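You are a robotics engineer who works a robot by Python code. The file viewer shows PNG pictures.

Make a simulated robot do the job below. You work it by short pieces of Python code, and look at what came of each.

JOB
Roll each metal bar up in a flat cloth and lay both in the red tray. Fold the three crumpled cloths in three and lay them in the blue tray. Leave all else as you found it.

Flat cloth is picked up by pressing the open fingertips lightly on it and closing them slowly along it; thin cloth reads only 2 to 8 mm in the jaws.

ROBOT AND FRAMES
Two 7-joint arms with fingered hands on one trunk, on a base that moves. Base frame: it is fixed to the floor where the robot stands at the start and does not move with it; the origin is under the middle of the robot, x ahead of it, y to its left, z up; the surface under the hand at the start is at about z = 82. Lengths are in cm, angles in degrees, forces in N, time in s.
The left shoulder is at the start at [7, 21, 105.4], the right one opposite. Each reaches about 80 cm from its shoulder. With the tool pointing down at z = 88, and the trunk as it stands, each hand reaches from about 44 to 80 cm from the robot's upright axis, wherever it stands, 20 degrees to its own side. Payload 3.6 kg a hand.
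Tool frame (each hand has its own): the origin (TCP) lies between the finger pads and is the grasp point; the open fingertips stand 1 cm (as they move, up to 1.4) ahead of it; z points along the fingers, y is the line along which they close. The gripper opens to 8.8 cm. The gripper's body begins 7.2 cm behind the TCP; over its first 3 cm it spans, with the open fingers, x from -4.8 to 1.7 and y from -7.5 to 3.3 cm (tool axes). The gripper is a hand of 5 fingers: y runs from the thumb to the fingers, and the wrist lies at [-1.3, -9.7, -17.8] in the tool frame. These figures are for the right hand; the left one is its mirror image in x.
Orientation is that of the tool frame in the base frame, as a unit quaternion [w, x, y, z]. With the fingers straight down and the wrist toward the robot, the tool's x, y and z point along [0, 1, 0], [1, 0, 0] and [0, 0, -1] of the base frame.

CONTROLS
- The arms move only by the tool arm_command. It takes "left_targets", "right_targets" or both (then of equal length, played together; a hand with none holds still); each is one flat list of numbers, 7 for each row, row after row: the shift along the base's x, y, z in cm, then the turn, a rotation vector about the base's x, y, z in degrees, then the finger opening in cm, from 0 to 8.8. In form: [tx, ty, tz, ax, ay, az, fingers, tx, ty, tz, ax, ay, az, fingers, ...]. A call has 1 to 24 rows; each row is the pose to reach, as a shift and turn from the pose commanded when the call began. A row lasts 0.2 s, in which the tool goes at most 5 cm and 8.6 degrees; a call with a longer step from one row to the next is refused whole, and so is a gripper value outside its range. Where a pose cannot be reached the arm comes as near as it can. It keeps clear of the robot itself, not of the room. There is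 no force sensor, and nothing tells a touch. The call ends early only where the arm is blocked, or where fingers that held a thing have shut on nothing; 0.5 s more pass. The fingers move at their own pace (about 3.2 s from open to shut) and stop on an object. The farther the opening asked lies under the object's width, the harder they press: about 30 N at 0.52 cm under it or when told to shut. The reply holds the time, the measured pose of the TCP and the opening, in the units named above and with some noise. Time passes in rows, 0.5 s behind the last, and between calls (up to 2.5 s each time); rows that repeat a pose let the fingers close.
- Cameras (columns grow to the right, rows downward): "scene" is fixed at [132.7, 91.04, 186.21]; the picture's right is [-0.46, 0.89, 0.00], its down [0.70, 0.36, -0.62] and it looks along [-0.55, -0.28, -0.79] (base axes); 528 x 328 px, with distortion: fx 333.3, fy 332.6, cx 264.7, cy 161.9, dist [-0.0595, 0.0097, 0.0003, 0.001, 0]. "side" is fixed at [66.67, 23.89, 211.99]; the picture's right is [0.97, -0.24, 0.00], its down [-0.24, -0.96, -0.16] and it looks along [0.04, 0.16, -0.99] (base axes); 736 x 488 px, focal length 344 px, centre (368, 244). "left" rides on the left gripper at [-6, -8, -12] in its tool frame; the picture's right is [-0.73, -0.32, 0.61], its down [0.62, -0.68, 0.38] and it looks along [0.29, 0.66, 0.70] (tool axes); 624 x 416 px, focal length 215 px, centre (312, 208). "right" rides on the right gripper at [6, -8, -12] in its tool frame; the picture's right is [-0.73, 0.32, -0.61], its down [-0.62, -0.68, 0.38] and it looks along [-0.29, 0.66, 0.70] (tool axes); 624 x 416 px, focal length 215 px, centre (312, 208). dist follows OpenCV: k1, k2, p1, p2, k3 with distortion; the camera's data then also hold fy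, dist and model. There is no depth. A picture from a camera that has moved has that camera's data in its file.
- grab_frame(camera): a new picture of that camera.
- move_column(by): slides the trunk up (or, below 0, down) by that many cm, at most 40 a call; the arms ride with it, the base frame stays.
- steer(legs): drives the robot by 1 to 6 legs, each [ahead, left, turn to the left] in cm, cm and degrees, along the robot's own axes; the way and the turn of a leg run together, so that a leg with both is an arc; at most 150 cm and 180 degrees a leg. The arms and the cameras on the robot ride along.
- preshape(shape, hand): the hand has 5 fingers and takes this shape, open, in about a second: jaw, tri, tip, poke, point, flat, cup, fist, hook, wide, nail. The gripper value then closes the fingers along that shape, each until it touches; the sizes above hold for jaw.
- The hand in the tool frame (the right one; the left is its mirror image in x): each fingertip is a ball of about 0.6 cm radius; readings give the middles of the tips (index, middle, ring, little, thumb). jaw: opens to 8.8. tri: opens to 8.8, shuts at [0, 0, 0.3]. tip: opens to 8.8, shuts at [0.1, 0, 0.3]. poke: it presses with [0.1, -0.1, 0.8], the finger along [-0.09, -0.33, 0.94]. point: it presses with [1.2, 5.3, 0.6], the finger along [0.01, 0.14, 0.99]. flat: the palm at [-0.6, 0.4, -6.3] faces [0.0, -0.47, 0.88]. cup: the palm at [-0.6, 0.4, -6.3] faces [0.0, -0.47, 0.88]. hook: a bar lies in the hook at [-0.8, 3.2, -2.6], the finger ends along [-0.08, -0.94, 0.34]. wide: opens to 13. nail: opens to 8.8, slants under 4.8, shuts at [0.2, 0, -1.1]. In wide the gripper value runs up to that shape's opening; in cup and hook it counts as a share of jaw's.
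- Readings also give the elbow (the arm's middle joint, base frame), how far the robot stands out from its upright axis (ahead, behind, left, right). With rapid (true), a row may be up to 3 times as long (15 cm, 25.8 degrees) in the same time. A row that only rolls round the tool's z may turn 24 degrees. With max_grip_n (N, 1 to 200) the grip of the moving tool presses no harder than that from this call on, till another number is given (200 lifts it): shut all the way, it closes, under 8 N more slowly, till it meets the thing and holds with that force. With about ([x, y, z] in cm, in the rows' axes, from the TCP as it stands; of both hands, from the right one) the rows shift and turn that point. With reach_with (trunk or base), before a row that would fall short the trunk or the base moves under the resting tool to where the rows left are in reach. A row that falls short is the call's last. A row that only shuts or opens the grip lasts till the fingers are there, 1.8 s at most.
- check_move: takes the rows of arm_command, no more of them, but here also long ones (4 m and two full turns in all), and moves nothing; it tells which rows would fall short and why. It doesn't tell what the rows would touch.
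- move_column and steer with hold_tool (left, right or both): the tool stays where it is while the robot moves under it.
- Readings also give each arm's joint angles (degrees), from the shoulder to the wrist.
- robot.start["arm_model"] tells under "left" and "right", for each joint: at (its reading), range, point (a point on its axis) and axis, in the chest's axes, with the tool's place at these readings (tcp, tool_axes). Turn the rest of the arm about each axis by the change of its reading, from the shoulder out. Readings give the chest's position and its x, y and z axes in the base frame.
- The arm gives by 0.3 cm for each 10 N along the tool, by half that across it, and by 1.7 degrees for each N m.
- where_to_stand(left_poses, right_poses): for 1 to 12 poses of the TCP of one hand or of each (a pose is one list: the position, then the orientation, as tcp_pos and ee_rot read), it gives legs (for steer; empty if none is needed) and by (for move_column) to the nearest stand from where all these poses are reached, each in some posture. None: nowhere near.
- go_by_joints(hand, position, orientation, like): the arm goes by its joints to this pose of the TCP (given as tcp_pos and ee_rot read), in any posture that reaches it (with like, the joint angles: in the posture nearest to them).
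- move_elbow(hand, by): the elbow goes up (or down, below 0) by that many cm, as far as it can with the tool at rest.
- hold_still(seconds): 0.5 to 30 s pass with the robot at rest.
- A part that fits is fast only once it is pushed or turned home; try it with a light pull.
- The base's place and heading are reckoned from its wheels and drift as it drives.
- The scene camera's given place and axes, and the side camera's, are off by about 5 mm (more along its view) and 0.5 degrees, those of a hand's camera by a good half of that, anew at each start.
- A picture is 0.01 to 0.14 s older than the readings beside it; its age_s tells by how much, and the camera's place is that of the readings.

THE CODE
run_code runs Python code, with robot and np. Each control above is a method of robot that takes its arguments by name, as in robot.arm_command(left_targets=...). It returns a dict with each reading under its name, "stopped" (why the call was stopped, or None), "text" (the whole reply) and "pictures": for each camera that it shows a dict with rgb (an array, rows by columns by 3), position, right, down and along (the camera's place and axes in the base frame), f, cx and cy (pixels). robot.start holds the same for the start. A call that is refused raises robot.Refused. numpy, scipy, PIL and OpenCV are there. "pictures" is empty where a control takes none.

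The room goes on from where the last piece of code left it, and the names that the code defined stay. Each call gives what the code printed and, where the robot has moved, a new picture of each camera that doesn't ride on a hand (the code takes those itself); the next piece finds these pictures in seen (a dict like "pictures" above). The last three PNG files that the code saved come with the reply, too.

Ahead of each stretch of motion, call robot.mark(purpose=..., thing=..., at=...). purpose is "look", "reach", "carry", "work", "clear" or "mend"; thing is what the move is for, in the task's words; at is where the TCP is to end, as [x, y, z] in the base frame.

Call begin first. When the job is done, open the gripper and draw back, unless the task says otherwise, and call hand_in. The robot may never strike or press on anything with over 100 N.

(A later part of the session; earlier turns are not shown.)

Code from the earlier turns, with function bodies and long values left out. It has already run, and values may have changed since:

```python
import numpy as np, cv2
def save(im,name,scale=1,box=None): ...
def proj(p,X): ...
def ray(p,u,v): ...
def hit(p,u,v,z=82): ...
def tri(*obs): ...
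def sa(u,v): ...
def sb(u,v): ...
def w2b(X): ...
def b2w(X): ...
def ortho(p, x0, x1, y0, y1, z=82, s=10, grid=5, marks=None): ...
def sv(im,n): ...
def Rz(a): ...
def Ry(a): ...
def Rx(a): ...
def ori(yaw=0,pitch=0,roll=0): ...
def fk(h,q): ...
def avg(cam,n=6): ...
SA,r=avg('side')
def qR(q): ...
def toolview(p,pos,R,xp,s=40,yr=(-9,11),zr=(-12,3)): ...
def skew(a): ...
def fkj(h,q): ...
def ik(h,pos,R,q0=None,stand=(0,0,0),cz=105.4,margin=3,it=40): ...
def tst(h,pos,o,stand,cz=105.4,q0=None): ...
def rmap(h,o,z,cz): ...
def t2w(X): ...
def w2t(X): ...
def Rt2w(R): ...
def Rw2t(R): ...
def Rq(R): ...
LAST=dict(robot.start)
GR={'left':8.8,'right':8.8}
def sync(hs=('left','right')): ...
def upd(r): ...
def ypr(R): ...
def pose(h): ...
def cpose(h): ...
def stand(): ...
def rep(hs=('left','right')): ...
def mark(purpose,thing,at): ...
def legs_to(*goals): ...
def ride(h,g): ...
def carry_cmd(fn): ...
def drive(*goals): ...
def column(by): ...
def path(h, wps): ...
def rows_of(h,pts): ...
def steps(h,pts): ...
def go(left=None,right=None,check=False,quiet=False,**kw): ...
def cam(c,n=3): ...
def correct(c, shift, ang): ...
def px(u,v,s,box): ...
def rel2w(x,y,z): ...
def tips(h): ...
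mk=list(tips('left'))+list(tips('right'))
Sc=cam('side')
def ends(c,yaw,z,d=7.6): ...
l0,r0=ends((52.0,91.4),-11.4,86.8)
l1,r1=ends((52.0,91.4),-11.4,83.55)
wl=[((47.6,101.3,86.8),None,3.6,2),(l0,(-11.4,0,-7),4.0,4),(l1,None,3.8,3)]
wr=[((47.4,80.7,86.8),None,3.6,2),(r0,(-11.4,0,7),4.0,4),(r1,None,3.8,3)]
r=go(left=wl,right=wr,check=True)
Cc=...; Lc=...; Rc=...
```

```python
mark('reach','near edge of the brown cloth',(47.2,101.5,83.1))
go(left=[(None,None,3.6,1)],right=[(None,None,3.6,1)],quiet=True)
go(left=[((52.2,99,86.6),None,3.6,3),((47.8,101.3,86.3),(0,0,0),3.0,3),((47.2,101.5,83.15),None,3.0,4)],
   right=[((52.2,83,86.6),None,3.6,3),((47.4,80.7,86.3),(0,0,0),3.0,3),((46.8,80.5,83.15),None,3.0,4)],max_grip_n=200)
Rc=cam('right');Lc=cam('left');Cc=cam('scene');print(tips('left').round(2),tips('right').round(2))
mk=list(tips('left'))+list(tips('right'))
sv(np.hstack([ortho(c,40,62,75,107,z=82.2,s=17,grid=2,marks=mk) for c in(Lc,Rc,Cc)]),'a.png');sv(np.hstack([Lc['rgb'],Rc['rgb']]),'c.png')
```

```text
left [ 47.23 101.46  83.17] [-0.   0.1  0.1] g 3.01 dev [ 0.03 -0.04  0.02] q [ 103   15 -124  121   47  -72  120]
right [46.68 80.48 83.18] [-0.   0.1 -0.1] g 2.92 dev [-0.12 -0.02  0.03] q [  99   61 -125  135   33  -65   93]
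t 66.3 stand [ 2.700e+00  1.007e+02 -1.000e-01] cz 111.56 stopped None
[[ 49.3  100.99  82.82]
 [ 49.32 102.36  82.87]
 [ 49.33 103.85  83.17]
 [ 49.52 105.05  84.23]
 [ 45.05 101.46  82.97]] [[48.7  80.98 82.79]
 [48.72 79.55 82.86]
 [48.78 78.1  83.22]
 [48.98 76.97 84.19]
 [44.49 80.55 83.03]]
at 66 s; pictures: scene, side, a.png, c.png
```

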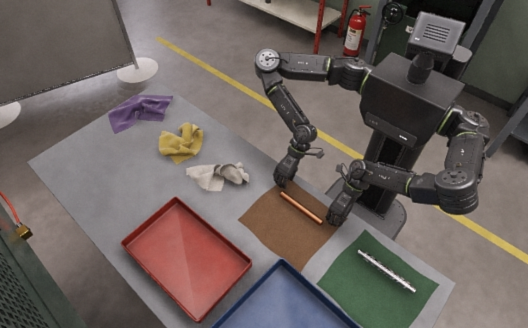

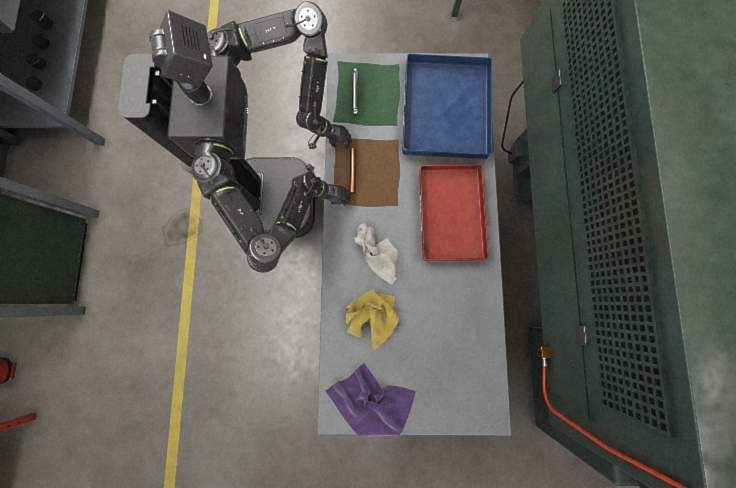

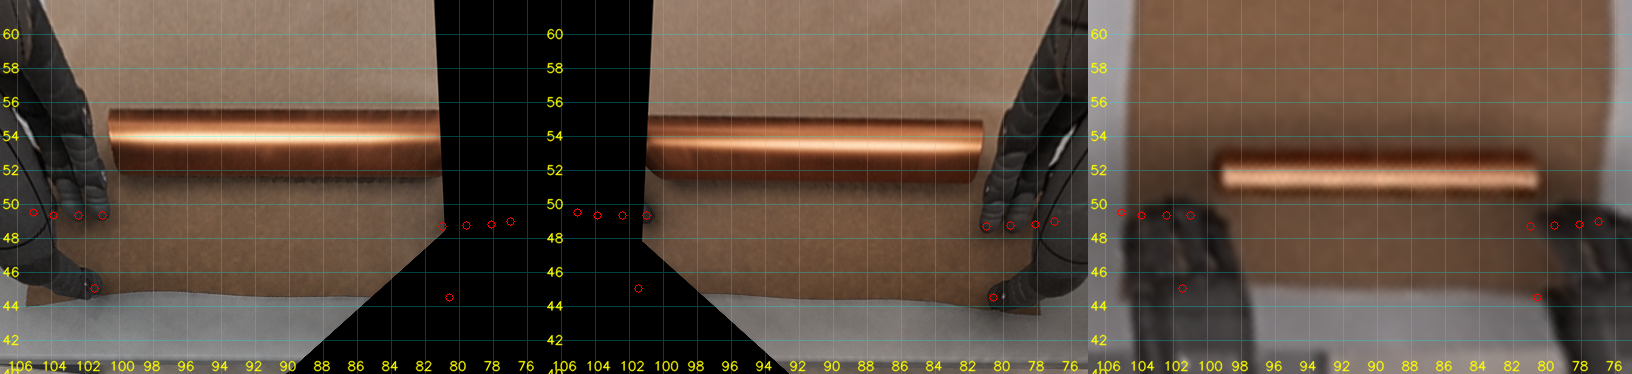

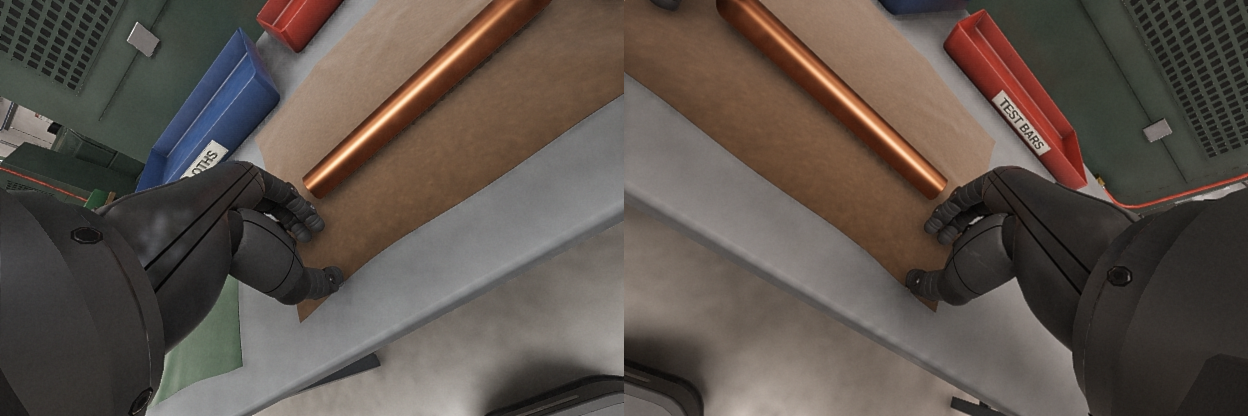

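```python
go(left=[((47.2,101.5,82.75),(0,2,0),3.0,2)],right=[((46.8,80.5,82.75),(0,2,0),3.0,2)])
print(tips('left').round(2),tips('right').round(2))
```

```text
left [ 47.17 101.47  83.04] [-0.   1.8 -0.1] g 3.04 dev [-0.03 -0.03  0.29] q [ 102   14 -124  121   45  -73  122]
right [46.65 80.49 83.06] [-0.   1.8 -0.1] g 2.98 dev [-0.15 -0.01  0.31] q [  98   61 -125  135   30  -65   95]
t 67.3 stand [ 2.700e+00  1.007e+02 -1.000e-01] cz 111.59 stopped None
[[ 49.25 101.    82.76]
 [ 49.27 102.37  82.8 ]
 [ 49.27 103.86  83.09]
 [ 49.43 105.07  84.15]
 [ 45.09 101.54  82.82]] [[48.68 80.99 82.73]
 [48.7  79.56 82.81]
 [48.76 78.11 83.16]
 [48.93 76.98 84.14]
 [44.47 80.57 82.84]]
at 67 s; pictures: scene, side
```

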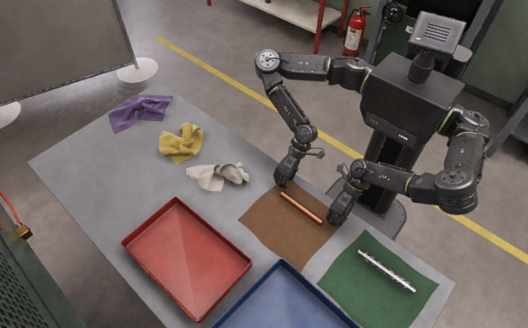

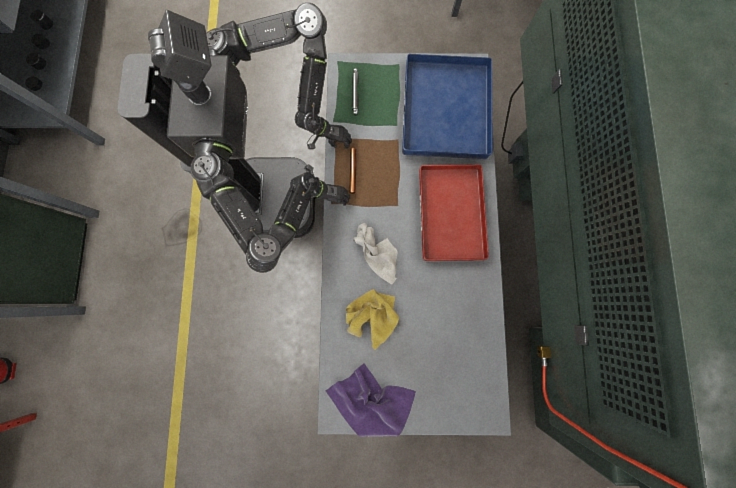

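```python
mark('work','near edge of the brown cloth',(48.4,101.5,85))
go(left=[((48.4,101.5,82.9),(0,2,0),0,8),(None,None,0,2)],right=[((48.0,80.5,82.9),(0,2,0),0,8),(None,None,0,2)])
Rc=cam('right');Lc=cam('left');im1=np.hstack([Lc['rgb'],Rc['rgb']])
go(left=[((48.6,101.5,85.5),None,0,4)],right=[((48.3,80.5,85.5),None,0,4)])
Rc=cam('right');Lc=cam('left');sv(np.vstack([im1,np.hstack([Lc['rgb'],Rc['rgb']])]),'c.png')
```

```text
left [ 48.4  101.45  83.06] [-0.  2. -0.] g 0.04 dev [ 0.   -0.05  0.16] q [ 103   14 -125  119   45  -71  121]
right [47.9  80.4  83.07] [-0.2  2.1 -0.1] g 0.0 dev [-0.1  -0.1   0.17] q [  98   60 -124  133   31  -64   94]
t 70.3 stand [ 2.700e+00  1.007e+02 -1.000e-01] cz 111.51 stopped None
left [ 48.6  101.47  85.54] [-0.   2.   0.1] g 0.0 dev [ 0.   -0.03  0.04] q [ 106   16 -123  121   49  -72  118]
right [48.17 80.45 85.54] [-0.   2.  -0.1] g 0.0 dev [-0.13 -0.05  0.04] q [ 103   61 -124  134   36  -65   91]
t 72.0 stand [ 2.700e+00  1.007e+02 -1.000e-01] cz 111.64 stopped None
at 72 s; pictures: scene, side, c.png
```

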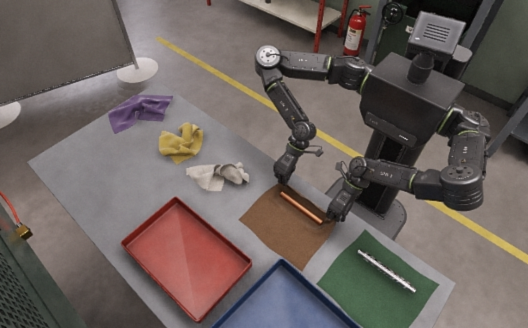

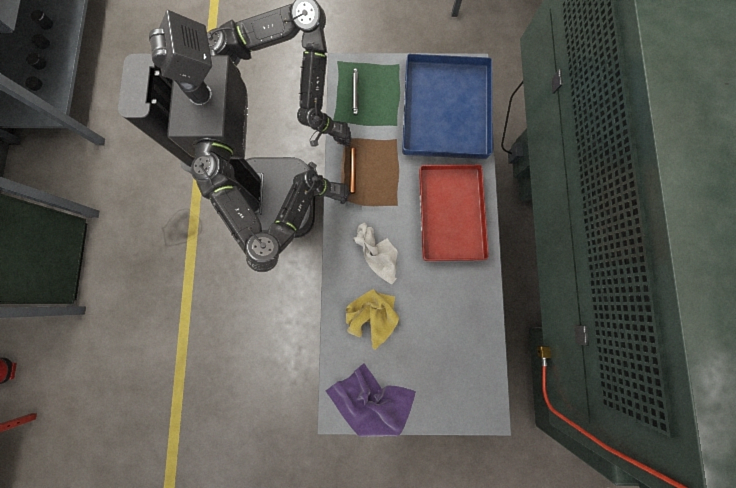

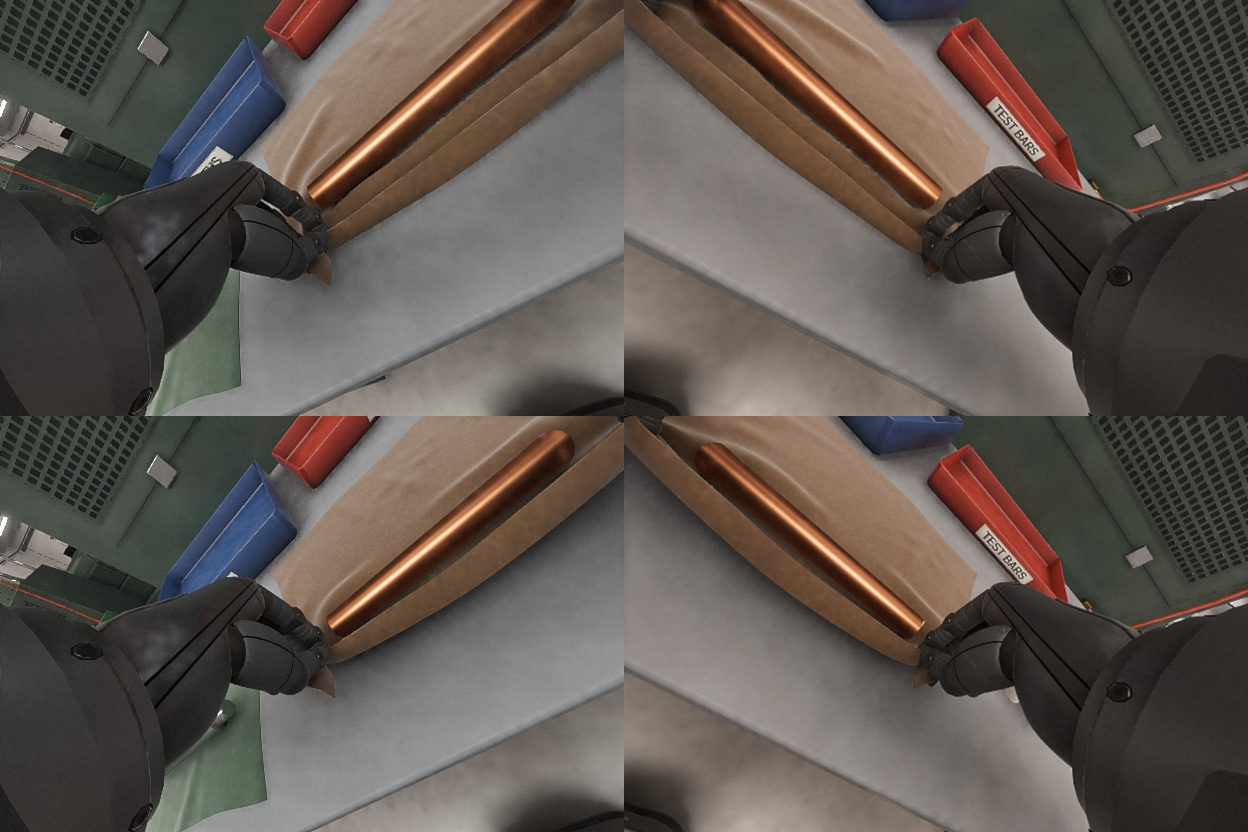

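```python
def gam(im,g=.7): return (255*(im/255.)**g).astype(np.uint8)
save(gam(im1),'a.png',2,(280,0,960,300));save(gam(np.hstack([Lc['rgb'],Rc['rgb']])),'b.png',2,(280,0,960,300))
Cc=cam('scene');Sc=cam('side');sv(np.hstack([ortho(c,40,74,73,109,z=83.5,s=20,grid=2) for c in(Sc,Cc)]),'c.png')
```

```text
at 72 s; pictures: a.png, b.png, c.png
```

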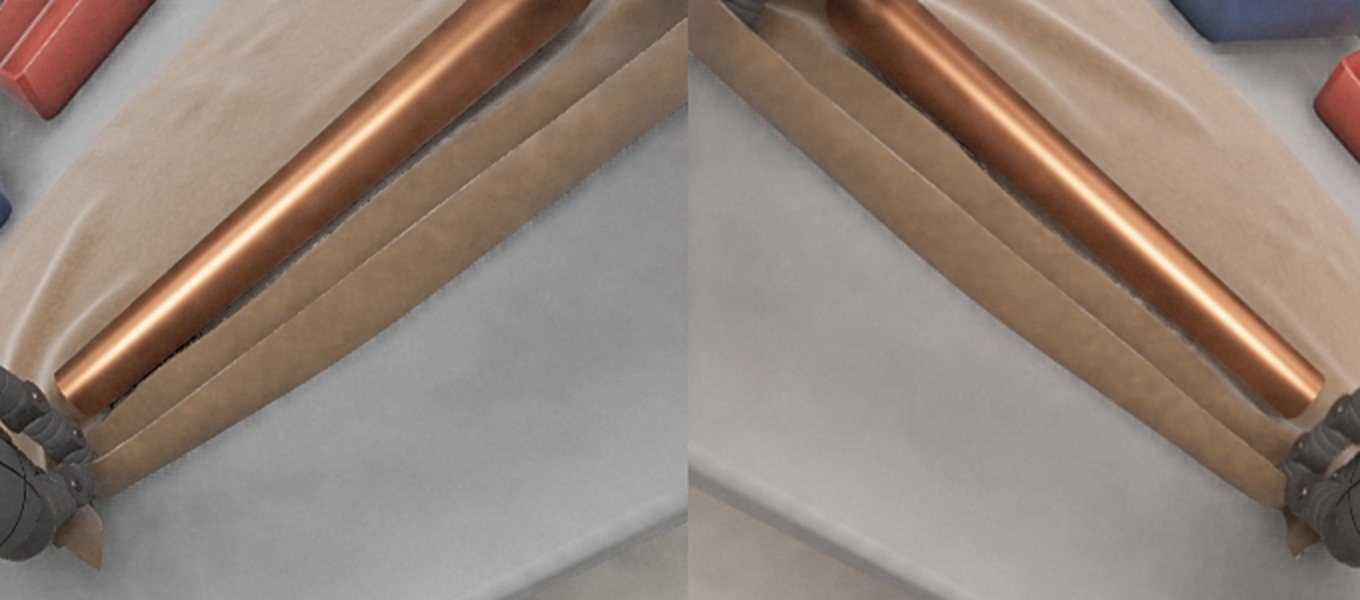

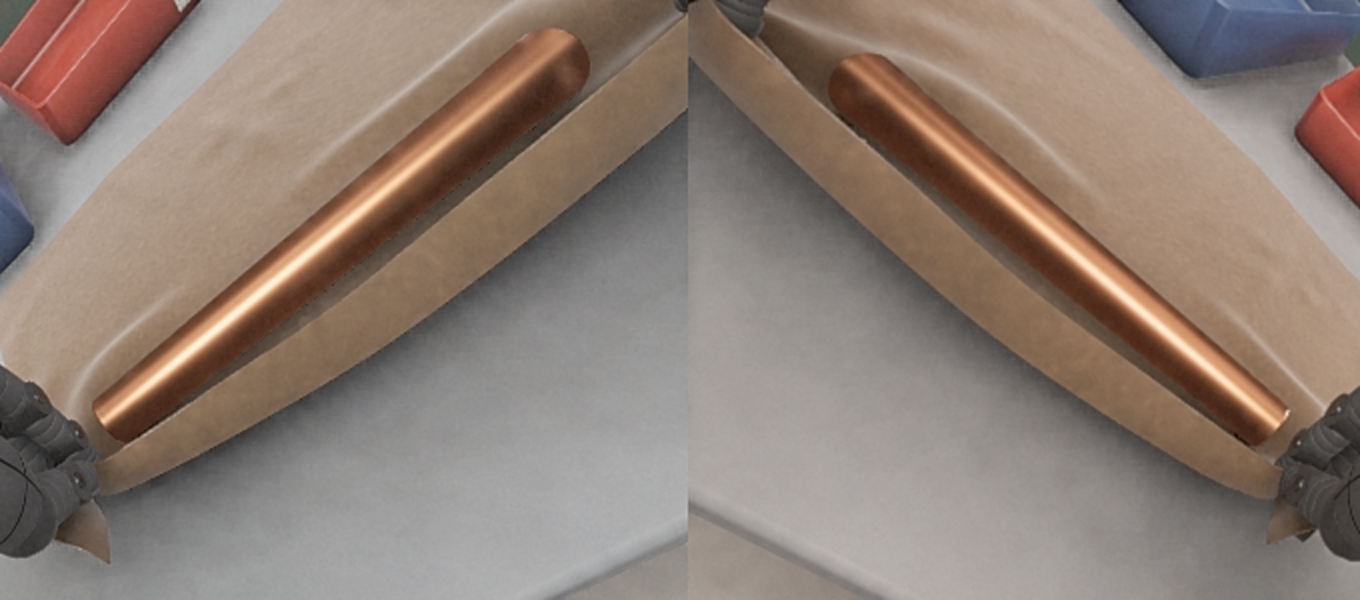

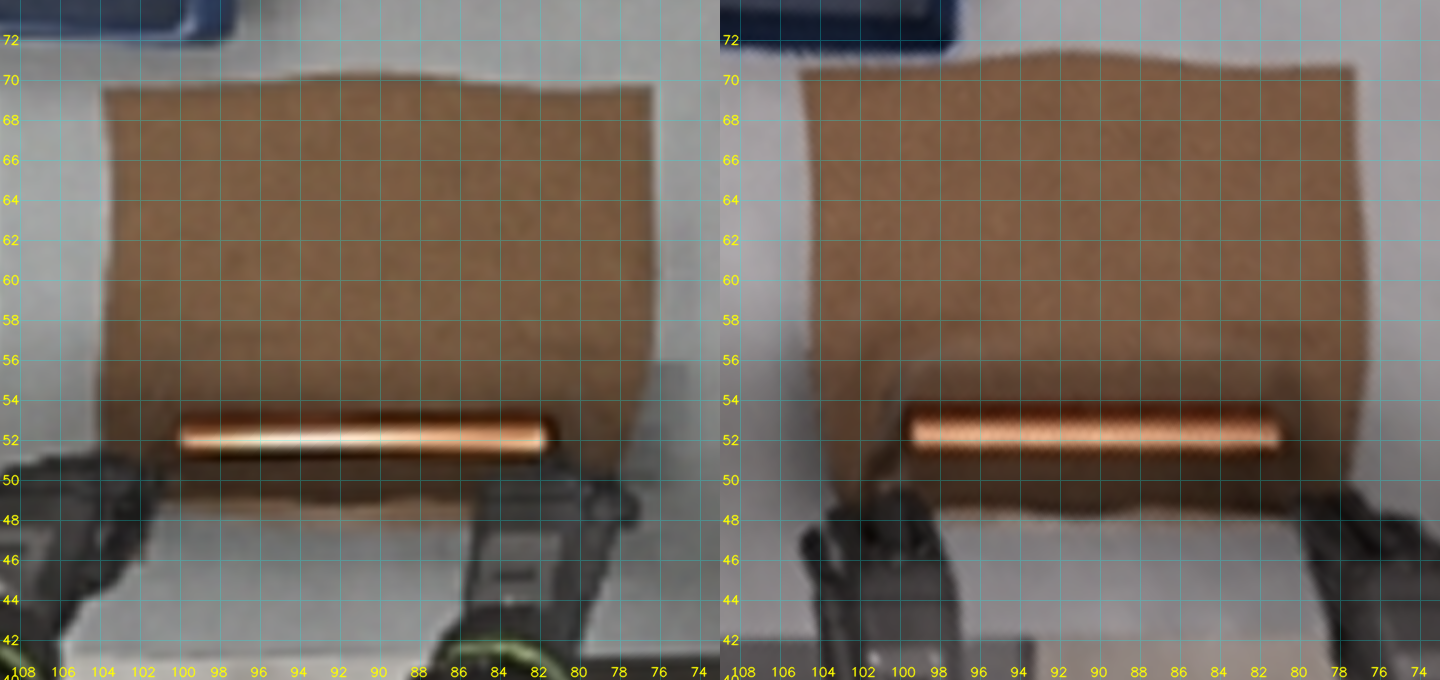

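```python
mark('work','brown cloth',(55.3,101.5,84.6))
def both(seq,yl,yr,dxr=0):
    return dict(left=[((x,yl,z),o,g,n) for x,z,o,g,n in seq],right=[((x+dxr,yr,z),o,g,n) for x,z,o,g,n in seq])
a=both([(50.6,86.0,(0,-6,0),0,3),(53.2,85.9,(0,-14,0),0,4),(55.4,84.7,(0,-22,0),0,5)],101.5,80.5,0.1)
r=go(**a,check=True)
if 'every row is in reach' in r['text']:
    go(**a)
def look(x0=42,x1=74,y0=73,y1=109,z=83.5,s=20):
    global Lc,Rc,Cc,Sc
    Rc=cam('right');Lc=cam('left');Cc=cam('scene');Sc=cam('side')
    save(gam(np.hstack([Lc['rgb'],Rc['rgb']])),'b.png',1.3)
    sv(np.hstack([ortho(c,x0,x1,y0,y1,z=z,s=s,grid=2) for c in(Sc,Cc)]),'c.png')
look()
```

```text
left rows 12 max step 0.7 cm 2.7 deg
right rows 12 max step 0.9 cm 2.7 deg
every row is in reach
left fingertips at the last pose, as now bent (base frame): [[79.5, 85.9, 83.8], [78.8, 87.5, 84.8], [79.4, 89.0, 84.7], [80.2, 90.1, 85.5], [79.2, 86.3, 84.7]]
right fingertips at the last pose, as now bent (base frame): [[74.9, 66.8, 83.8], [74.0, 65.7, 84.4], [73.2, 64.1, 84.8], [73.5, 62.8, 85.7], [74.6, 66.7, 84.7]]
left [ 55.45 101.5   84.7 ] [ -0.1 -21.9  -0.2] g 0.0 dev [0.05 0.   0.  ] q [ 101   15 -117   88   86  -62   75]
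right [55.4  80.46 84.77] [ -0.1 -21.7   0. ] g 0.0 dev [-0.1  -0.04  0.07] q [ 104   45 -120  100   82  -59   58]
t 75.1 stand [ 2.700e+00  1.007e+02 -1.000e-01] cz 111.51 stopped None
at 77 s; pictures: scene, side, b.png, c.png
```

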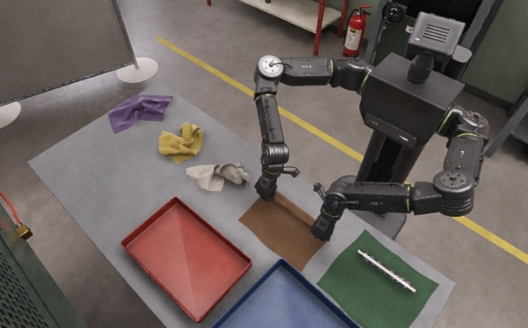

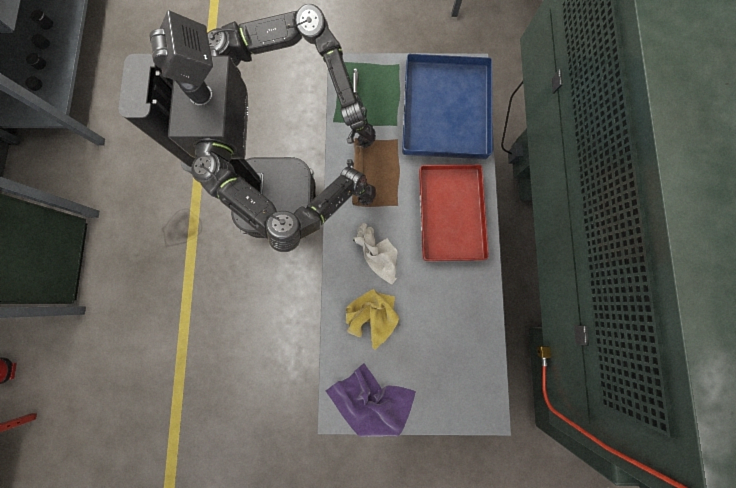

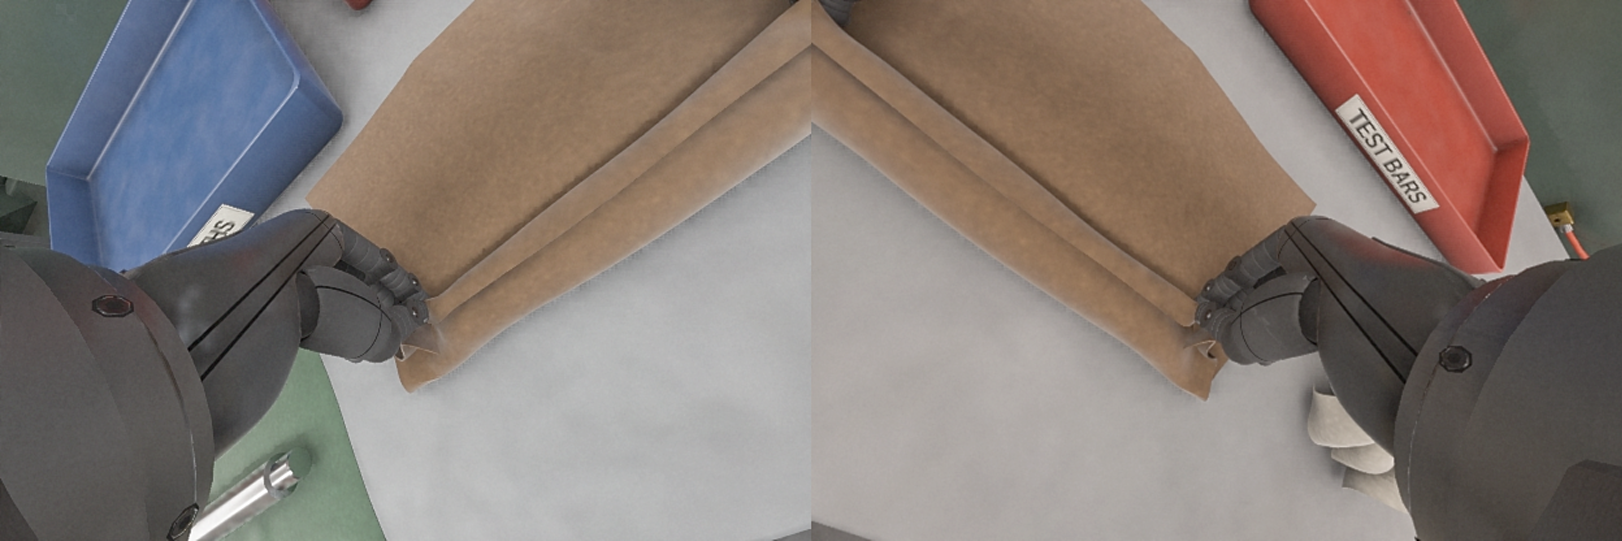

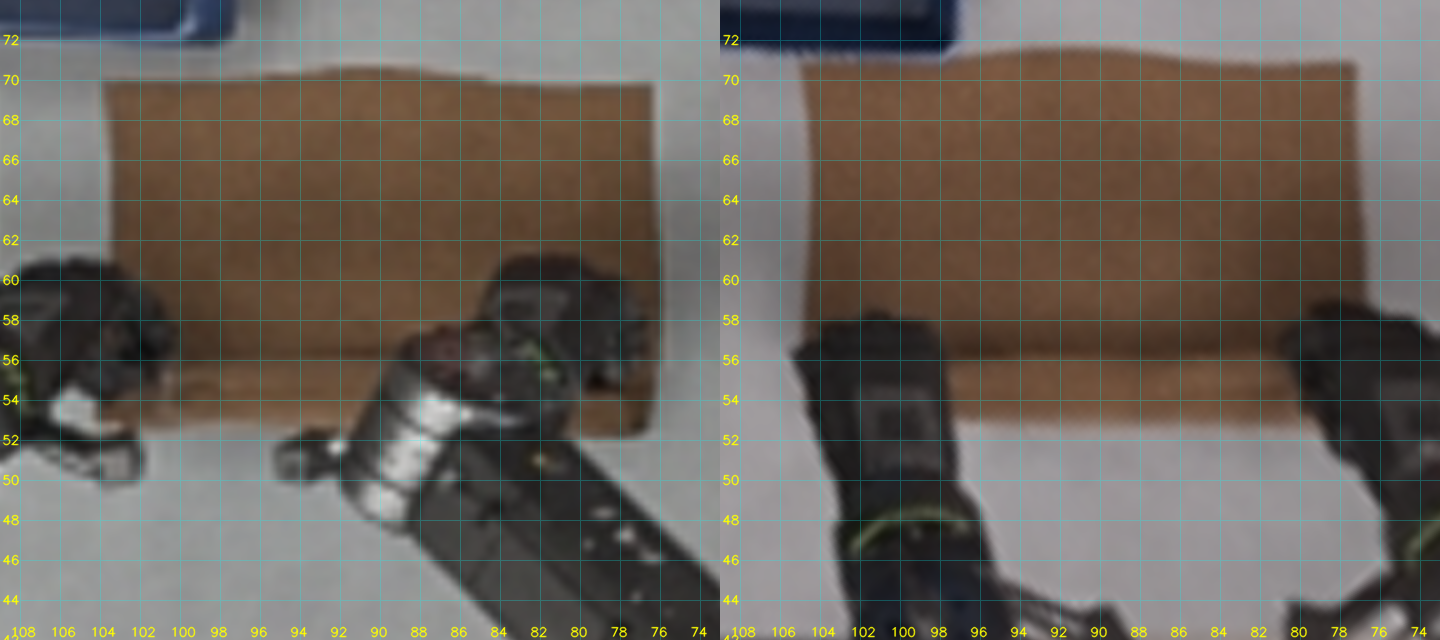

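```python
go(**both([(56.2,84.1,(0,-26,0),0,3)],101.5,80.5,0.1),quiet=True)
mark('clear','brown cloth',(57,103,88))
go(left=[((57.0,101.5,84.6),None,2.2,5),((57.2,102.5,88),(0,-15,0),2.6,4)],right=[((57.1,80.5,84.6),None,2.2,5),((57.3,79.5,88),(0,-15,0),2.6,4)])
look()
```

```text
left [ 57.24 102.48  88.02] [  0.  -14.9  -0.1] g 2.58 dev [ 0.04 -0.02  0.02] q [ 106   16 -118   92   82  -60   79]
right [57.19 79.51 88.03] [  0.2 -15.1  -0.1] g 2.56 dev [-0.11  0.01  0.03] q [ 107   48 -120  102   78  -58   59]
t 83.8 stand [ 2.700e+00  1.007e+02 -1.000e-01] cz 111.71 stopped None
at 84 s; pictures: scene, side, b.png, c.png
```

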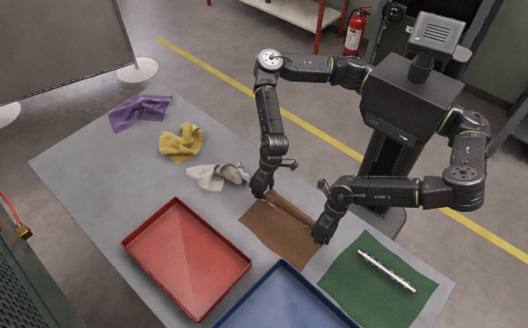

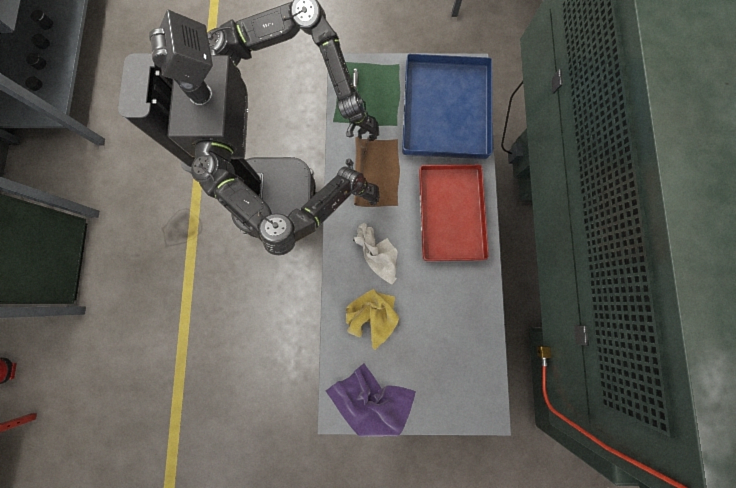

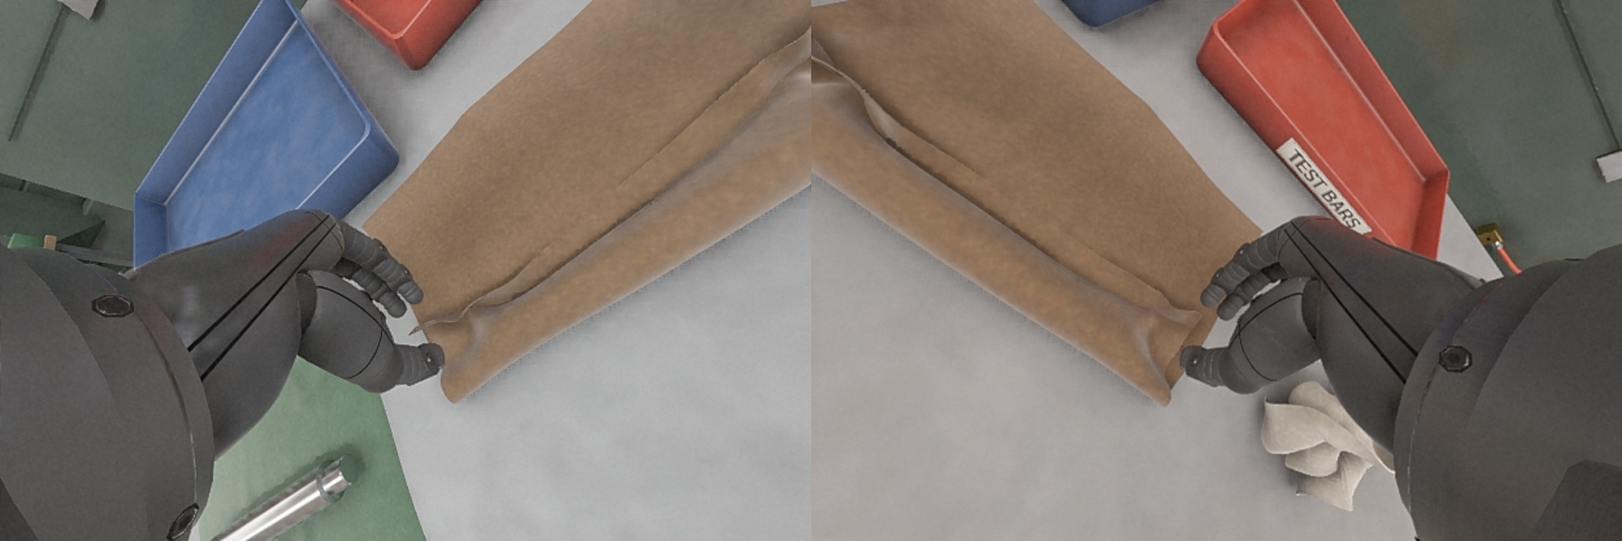

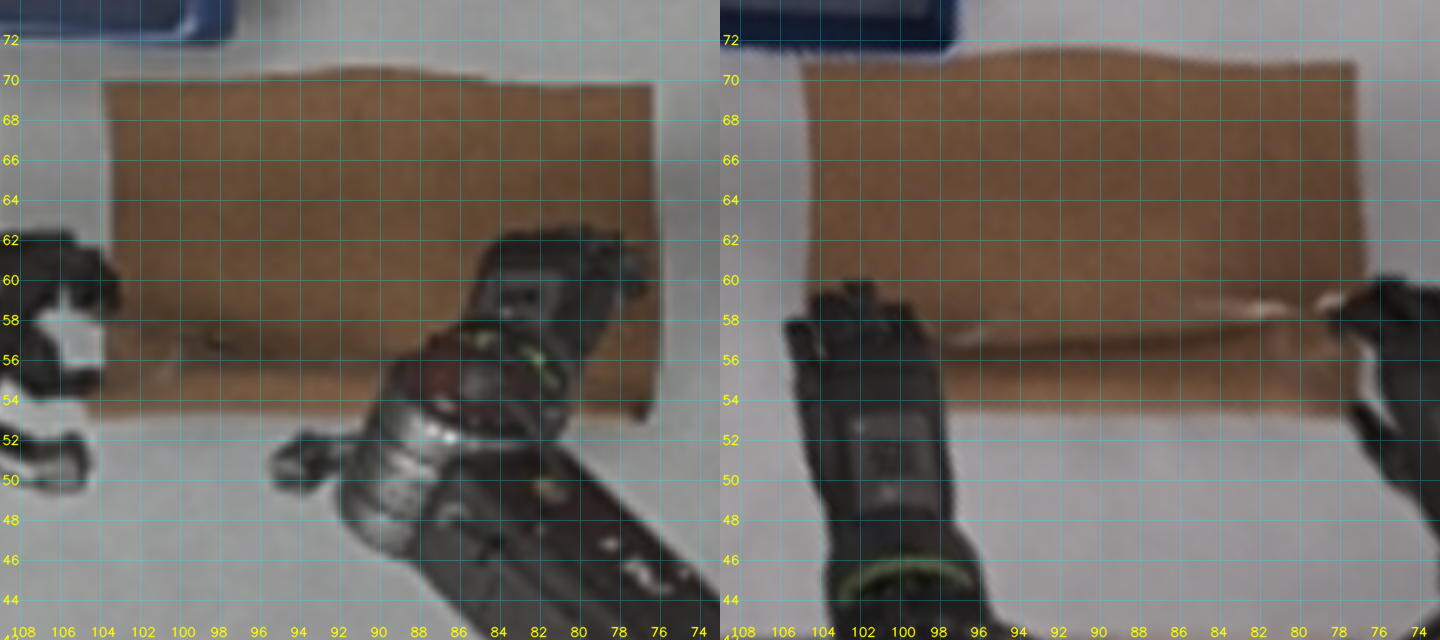

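```python
s=stand()
for yaw in (0,15,30):
    q=np.array(LAST['right_joint angles'])
    print('yaw',yaw)
    for x in (66,60,54,48):
        q,e,el=ik('right',[x,91,80.3],ori(yaw,28),q,stand=s,cz=111.7);print('  ',x,round(e,1),q.round(0),el.round(0))
for yaw in (0,20):
    go(right=[((49,90,84),(yaw,28),None,9),((49,90,80.3),None,None,2),((66,90,80.3),None,None,6)],check=True)
```

```text
yaw 0
   66 0.0 [  83.   27. -118.   92.    4.  -60.  113.] [ 37.  68. 107.]
   60 0.0 [  82.   32. -120.  106.    1.  -70.  115.] [ 36.  66. 107.]
   54 0.0 [ 55.  40. -91. 118. -11. -78.  93.] [30. 62. 97.]
   48 0.0 [ 21.  38. -62. 128. -24. -78.  72.] [20. 63. 88.]
yaw 15
   66 0.0 [  77.   35. -110.   92.   -4.  -42.  102.] [ 35.  64. 105.]
   60 0.0 [  76.   41. -111.  106.   -7.  -51.  103.] [ 33.  62. 105.]
   54 0.0 [  73.   45. -112.  119.  -12.  -60.  103.] [ 32.  60. 104.]
   48 0.0 [  70.   48. -115.  129.  -17.  -70.  103.] [ 30.  59. 103.]
yaw 30
   66 0.0 [ 70.  40. -99.  88.  -1. -20.  85.] [ 33.  62. 103.]
   60 0.0 [ 66.  47. -97. 103.  -5. -29.  85.] [ 30.  59. 102.]
   54 0.0 [ 62.  53. -97. 116. -11. -37.  86.] [ 28.  57. 102.]
   48 0.0 [ 57.  57. -97. 127. -17. -44.  87.] [ 25.  55. 101.]
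right rows 17 max step 4.7 cm 4.8 deg
right hand would fall short: row 9, 10, 11, 12, 13, 14 (row 9: joint 3, 6 at its end (1 is at the shoulder); short by 0.9 cm and 6.0 degrees; another posture of the arm reaches the last pose; with reach_with the robot looks for a place from which the rows are in reach)
right fingertips at the last pose, as now bent (base frame): [[88.3, 73.1, 80.9], [87.9, 71.8, 81.0], [87.5, 70.5, 81.2], [86.9, 69.3, 82.2], [84.8, 73.5, 79.3]]
right rows 17 max step 4.7 cm 5.2 deg
every row is in reach
right fingertips at the last pose, as now bent (base frame): [[88.1, 73.8, 80.9], [88.3, 72.4, 81.0], [88.3, 71.0, 81.2], [88.2, 69.7, 82.2], [84.8, 72.9, 79.3]]
at 84 s; pictures: scene, side
```

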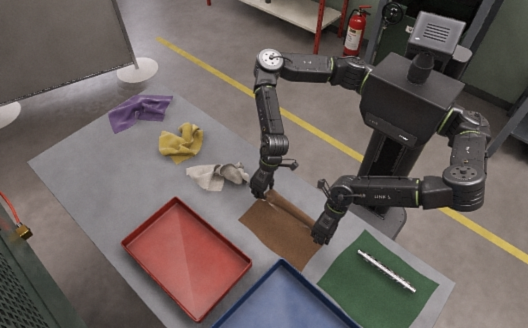

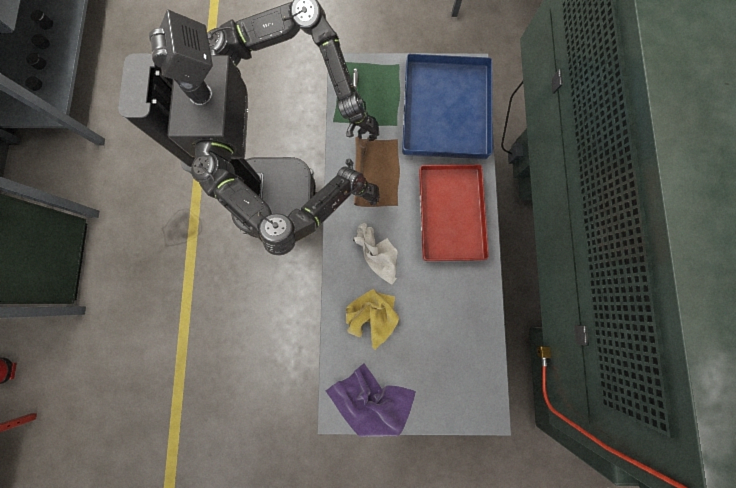

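```python
mark('reach','roll in the brown cloth',(49,88.5,81))
go(right=[((50,88.5,87.5),(20,28),None,8)],left=[((54,111,91),(-45,0),None,8)],quiet=True)
r=upd(robot.preshape(shape='flat',hand='right'));rep();print(LAST['right_fingertips'],tips('right').round(2))
look()
```

```text
left [ 54.11 111.07  91.05] [-44.9   0.1  -0.1] g 2.58 dev [0.11 0.07 0.05] q [ 111   45 -121  113   80  -35   28]
right [49.93 88.47 87.53] [19.9 28.  -0.2] g 8.06 dev [-0.07 -0.03  0.03] q [  88   58 -119  138   -6  -59   98]
t 87.0 stand [ 2.700e+00  1.007e+02 -1.000e-01] cz 111.53 stopped None
[[0.98, 7.71, -1.71], [-0.89, 8.75, -1.36], [-2.68, 7.79, -1.58], [-4.5, 5.97, -2.47], [4.03, 4.43, -3.77]] [[55.23 91.45 92.66]
 [56.89 90.06 92.84]
 [56.6  88.05 92.6 ]
 [55.32 85.65 92.53]
 [50.56 93.01 92.92]]
at 87 s; pictures: scene, side, b.png, c.png
```

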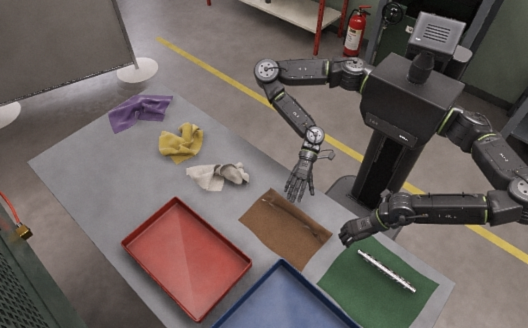

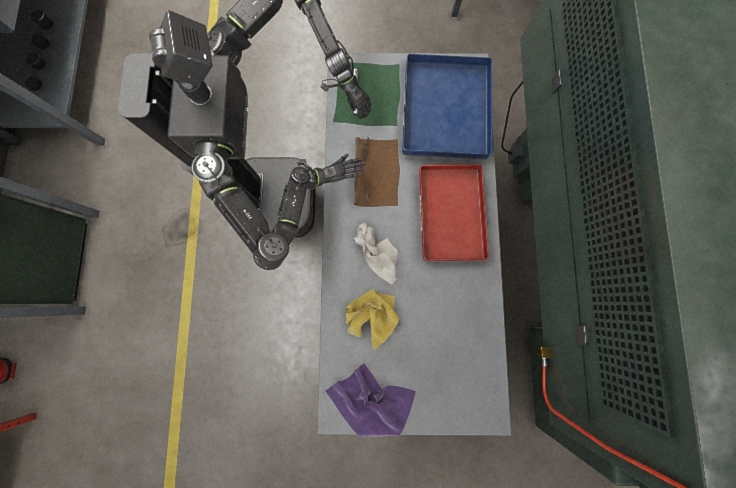

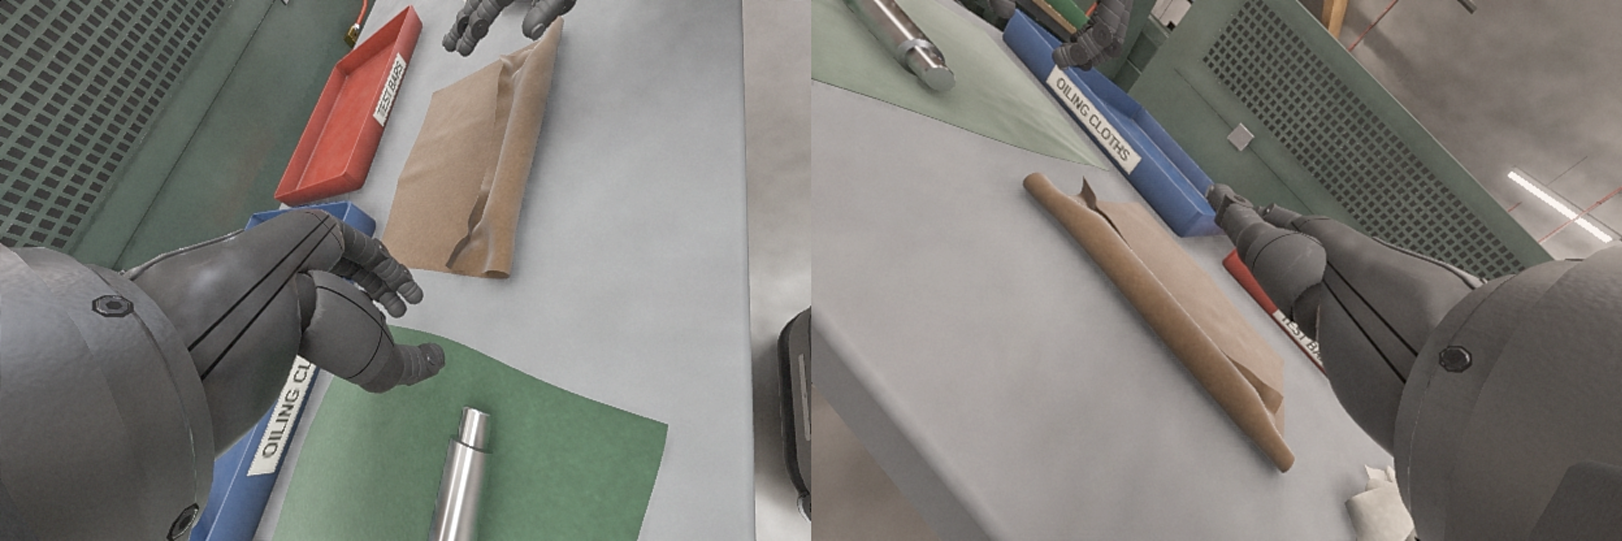

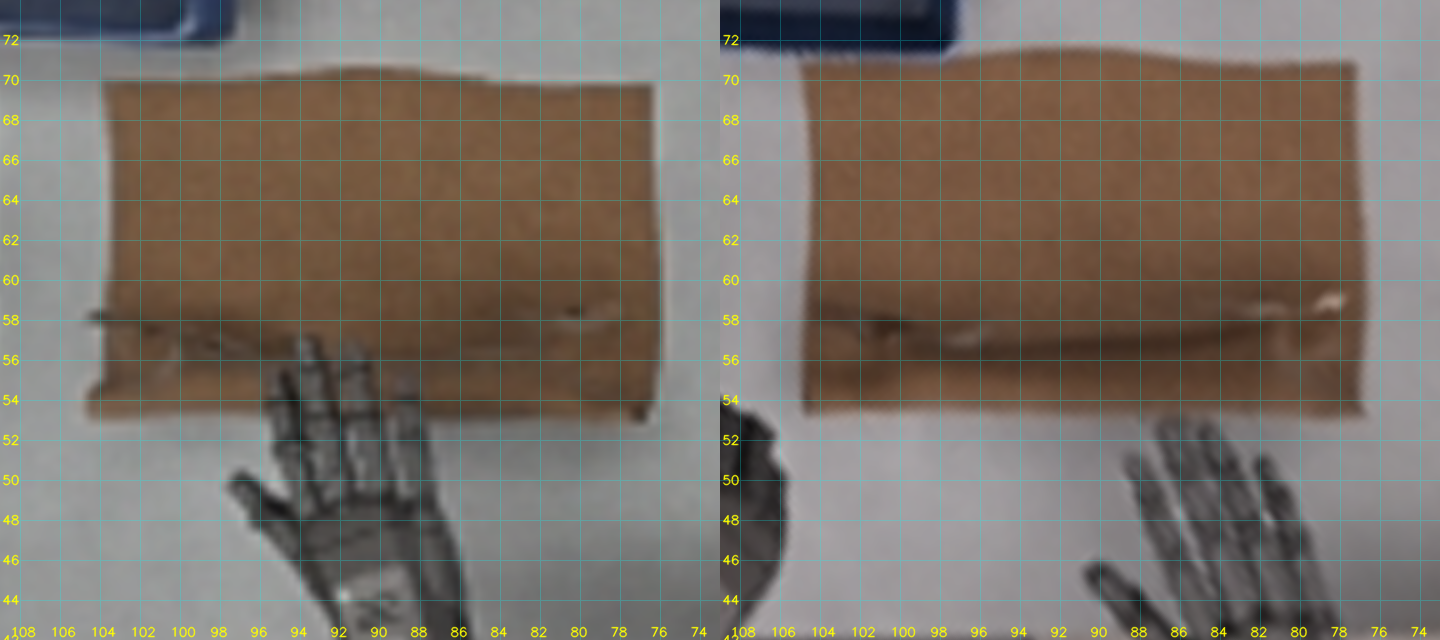

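```python
GR['right']=8.06
mark('reach','roll in the brown cloth',(50.8,92,79.9))
go(right=[((50.8,92,82),(20,33),None,4),((50.8,92,79.85),None,None,4)]);print(LAST['right_fingertips'],LAST['right_elbow'])
look()
save(gam(Lc['rgb']),'a.png',4,(270,0,520,230))
```

```text
left [ 54.11 111.08  91.05] [-44.9   0.1  -0.1] g 2.58 dev [0.11 0.08 0.05] q [ 111   45 -121  113   80  -35   28]
right [50.72 92.01 79.86] [19.9 33.1 -0.2] g 0.0 dev [-0.08  0.01  0.01] q [  73   46 -120  125  -25  -65  109]
t 89.4 stand [ 2.700e+00  1.007e+02 -1.000e-01] cz 111.55 stopped None
[[1.05, 8.1, -2.1], [-0.91, 8.98, -1.58], [-2.75, 8.24, -2.04], [-4.65, 6.19, -2.87], [3.44, 4.69, -3.98]] [46.1, 51.1, 103.6]
at 89 s; pictures: scene, side, b.png, c.png, a.png
```

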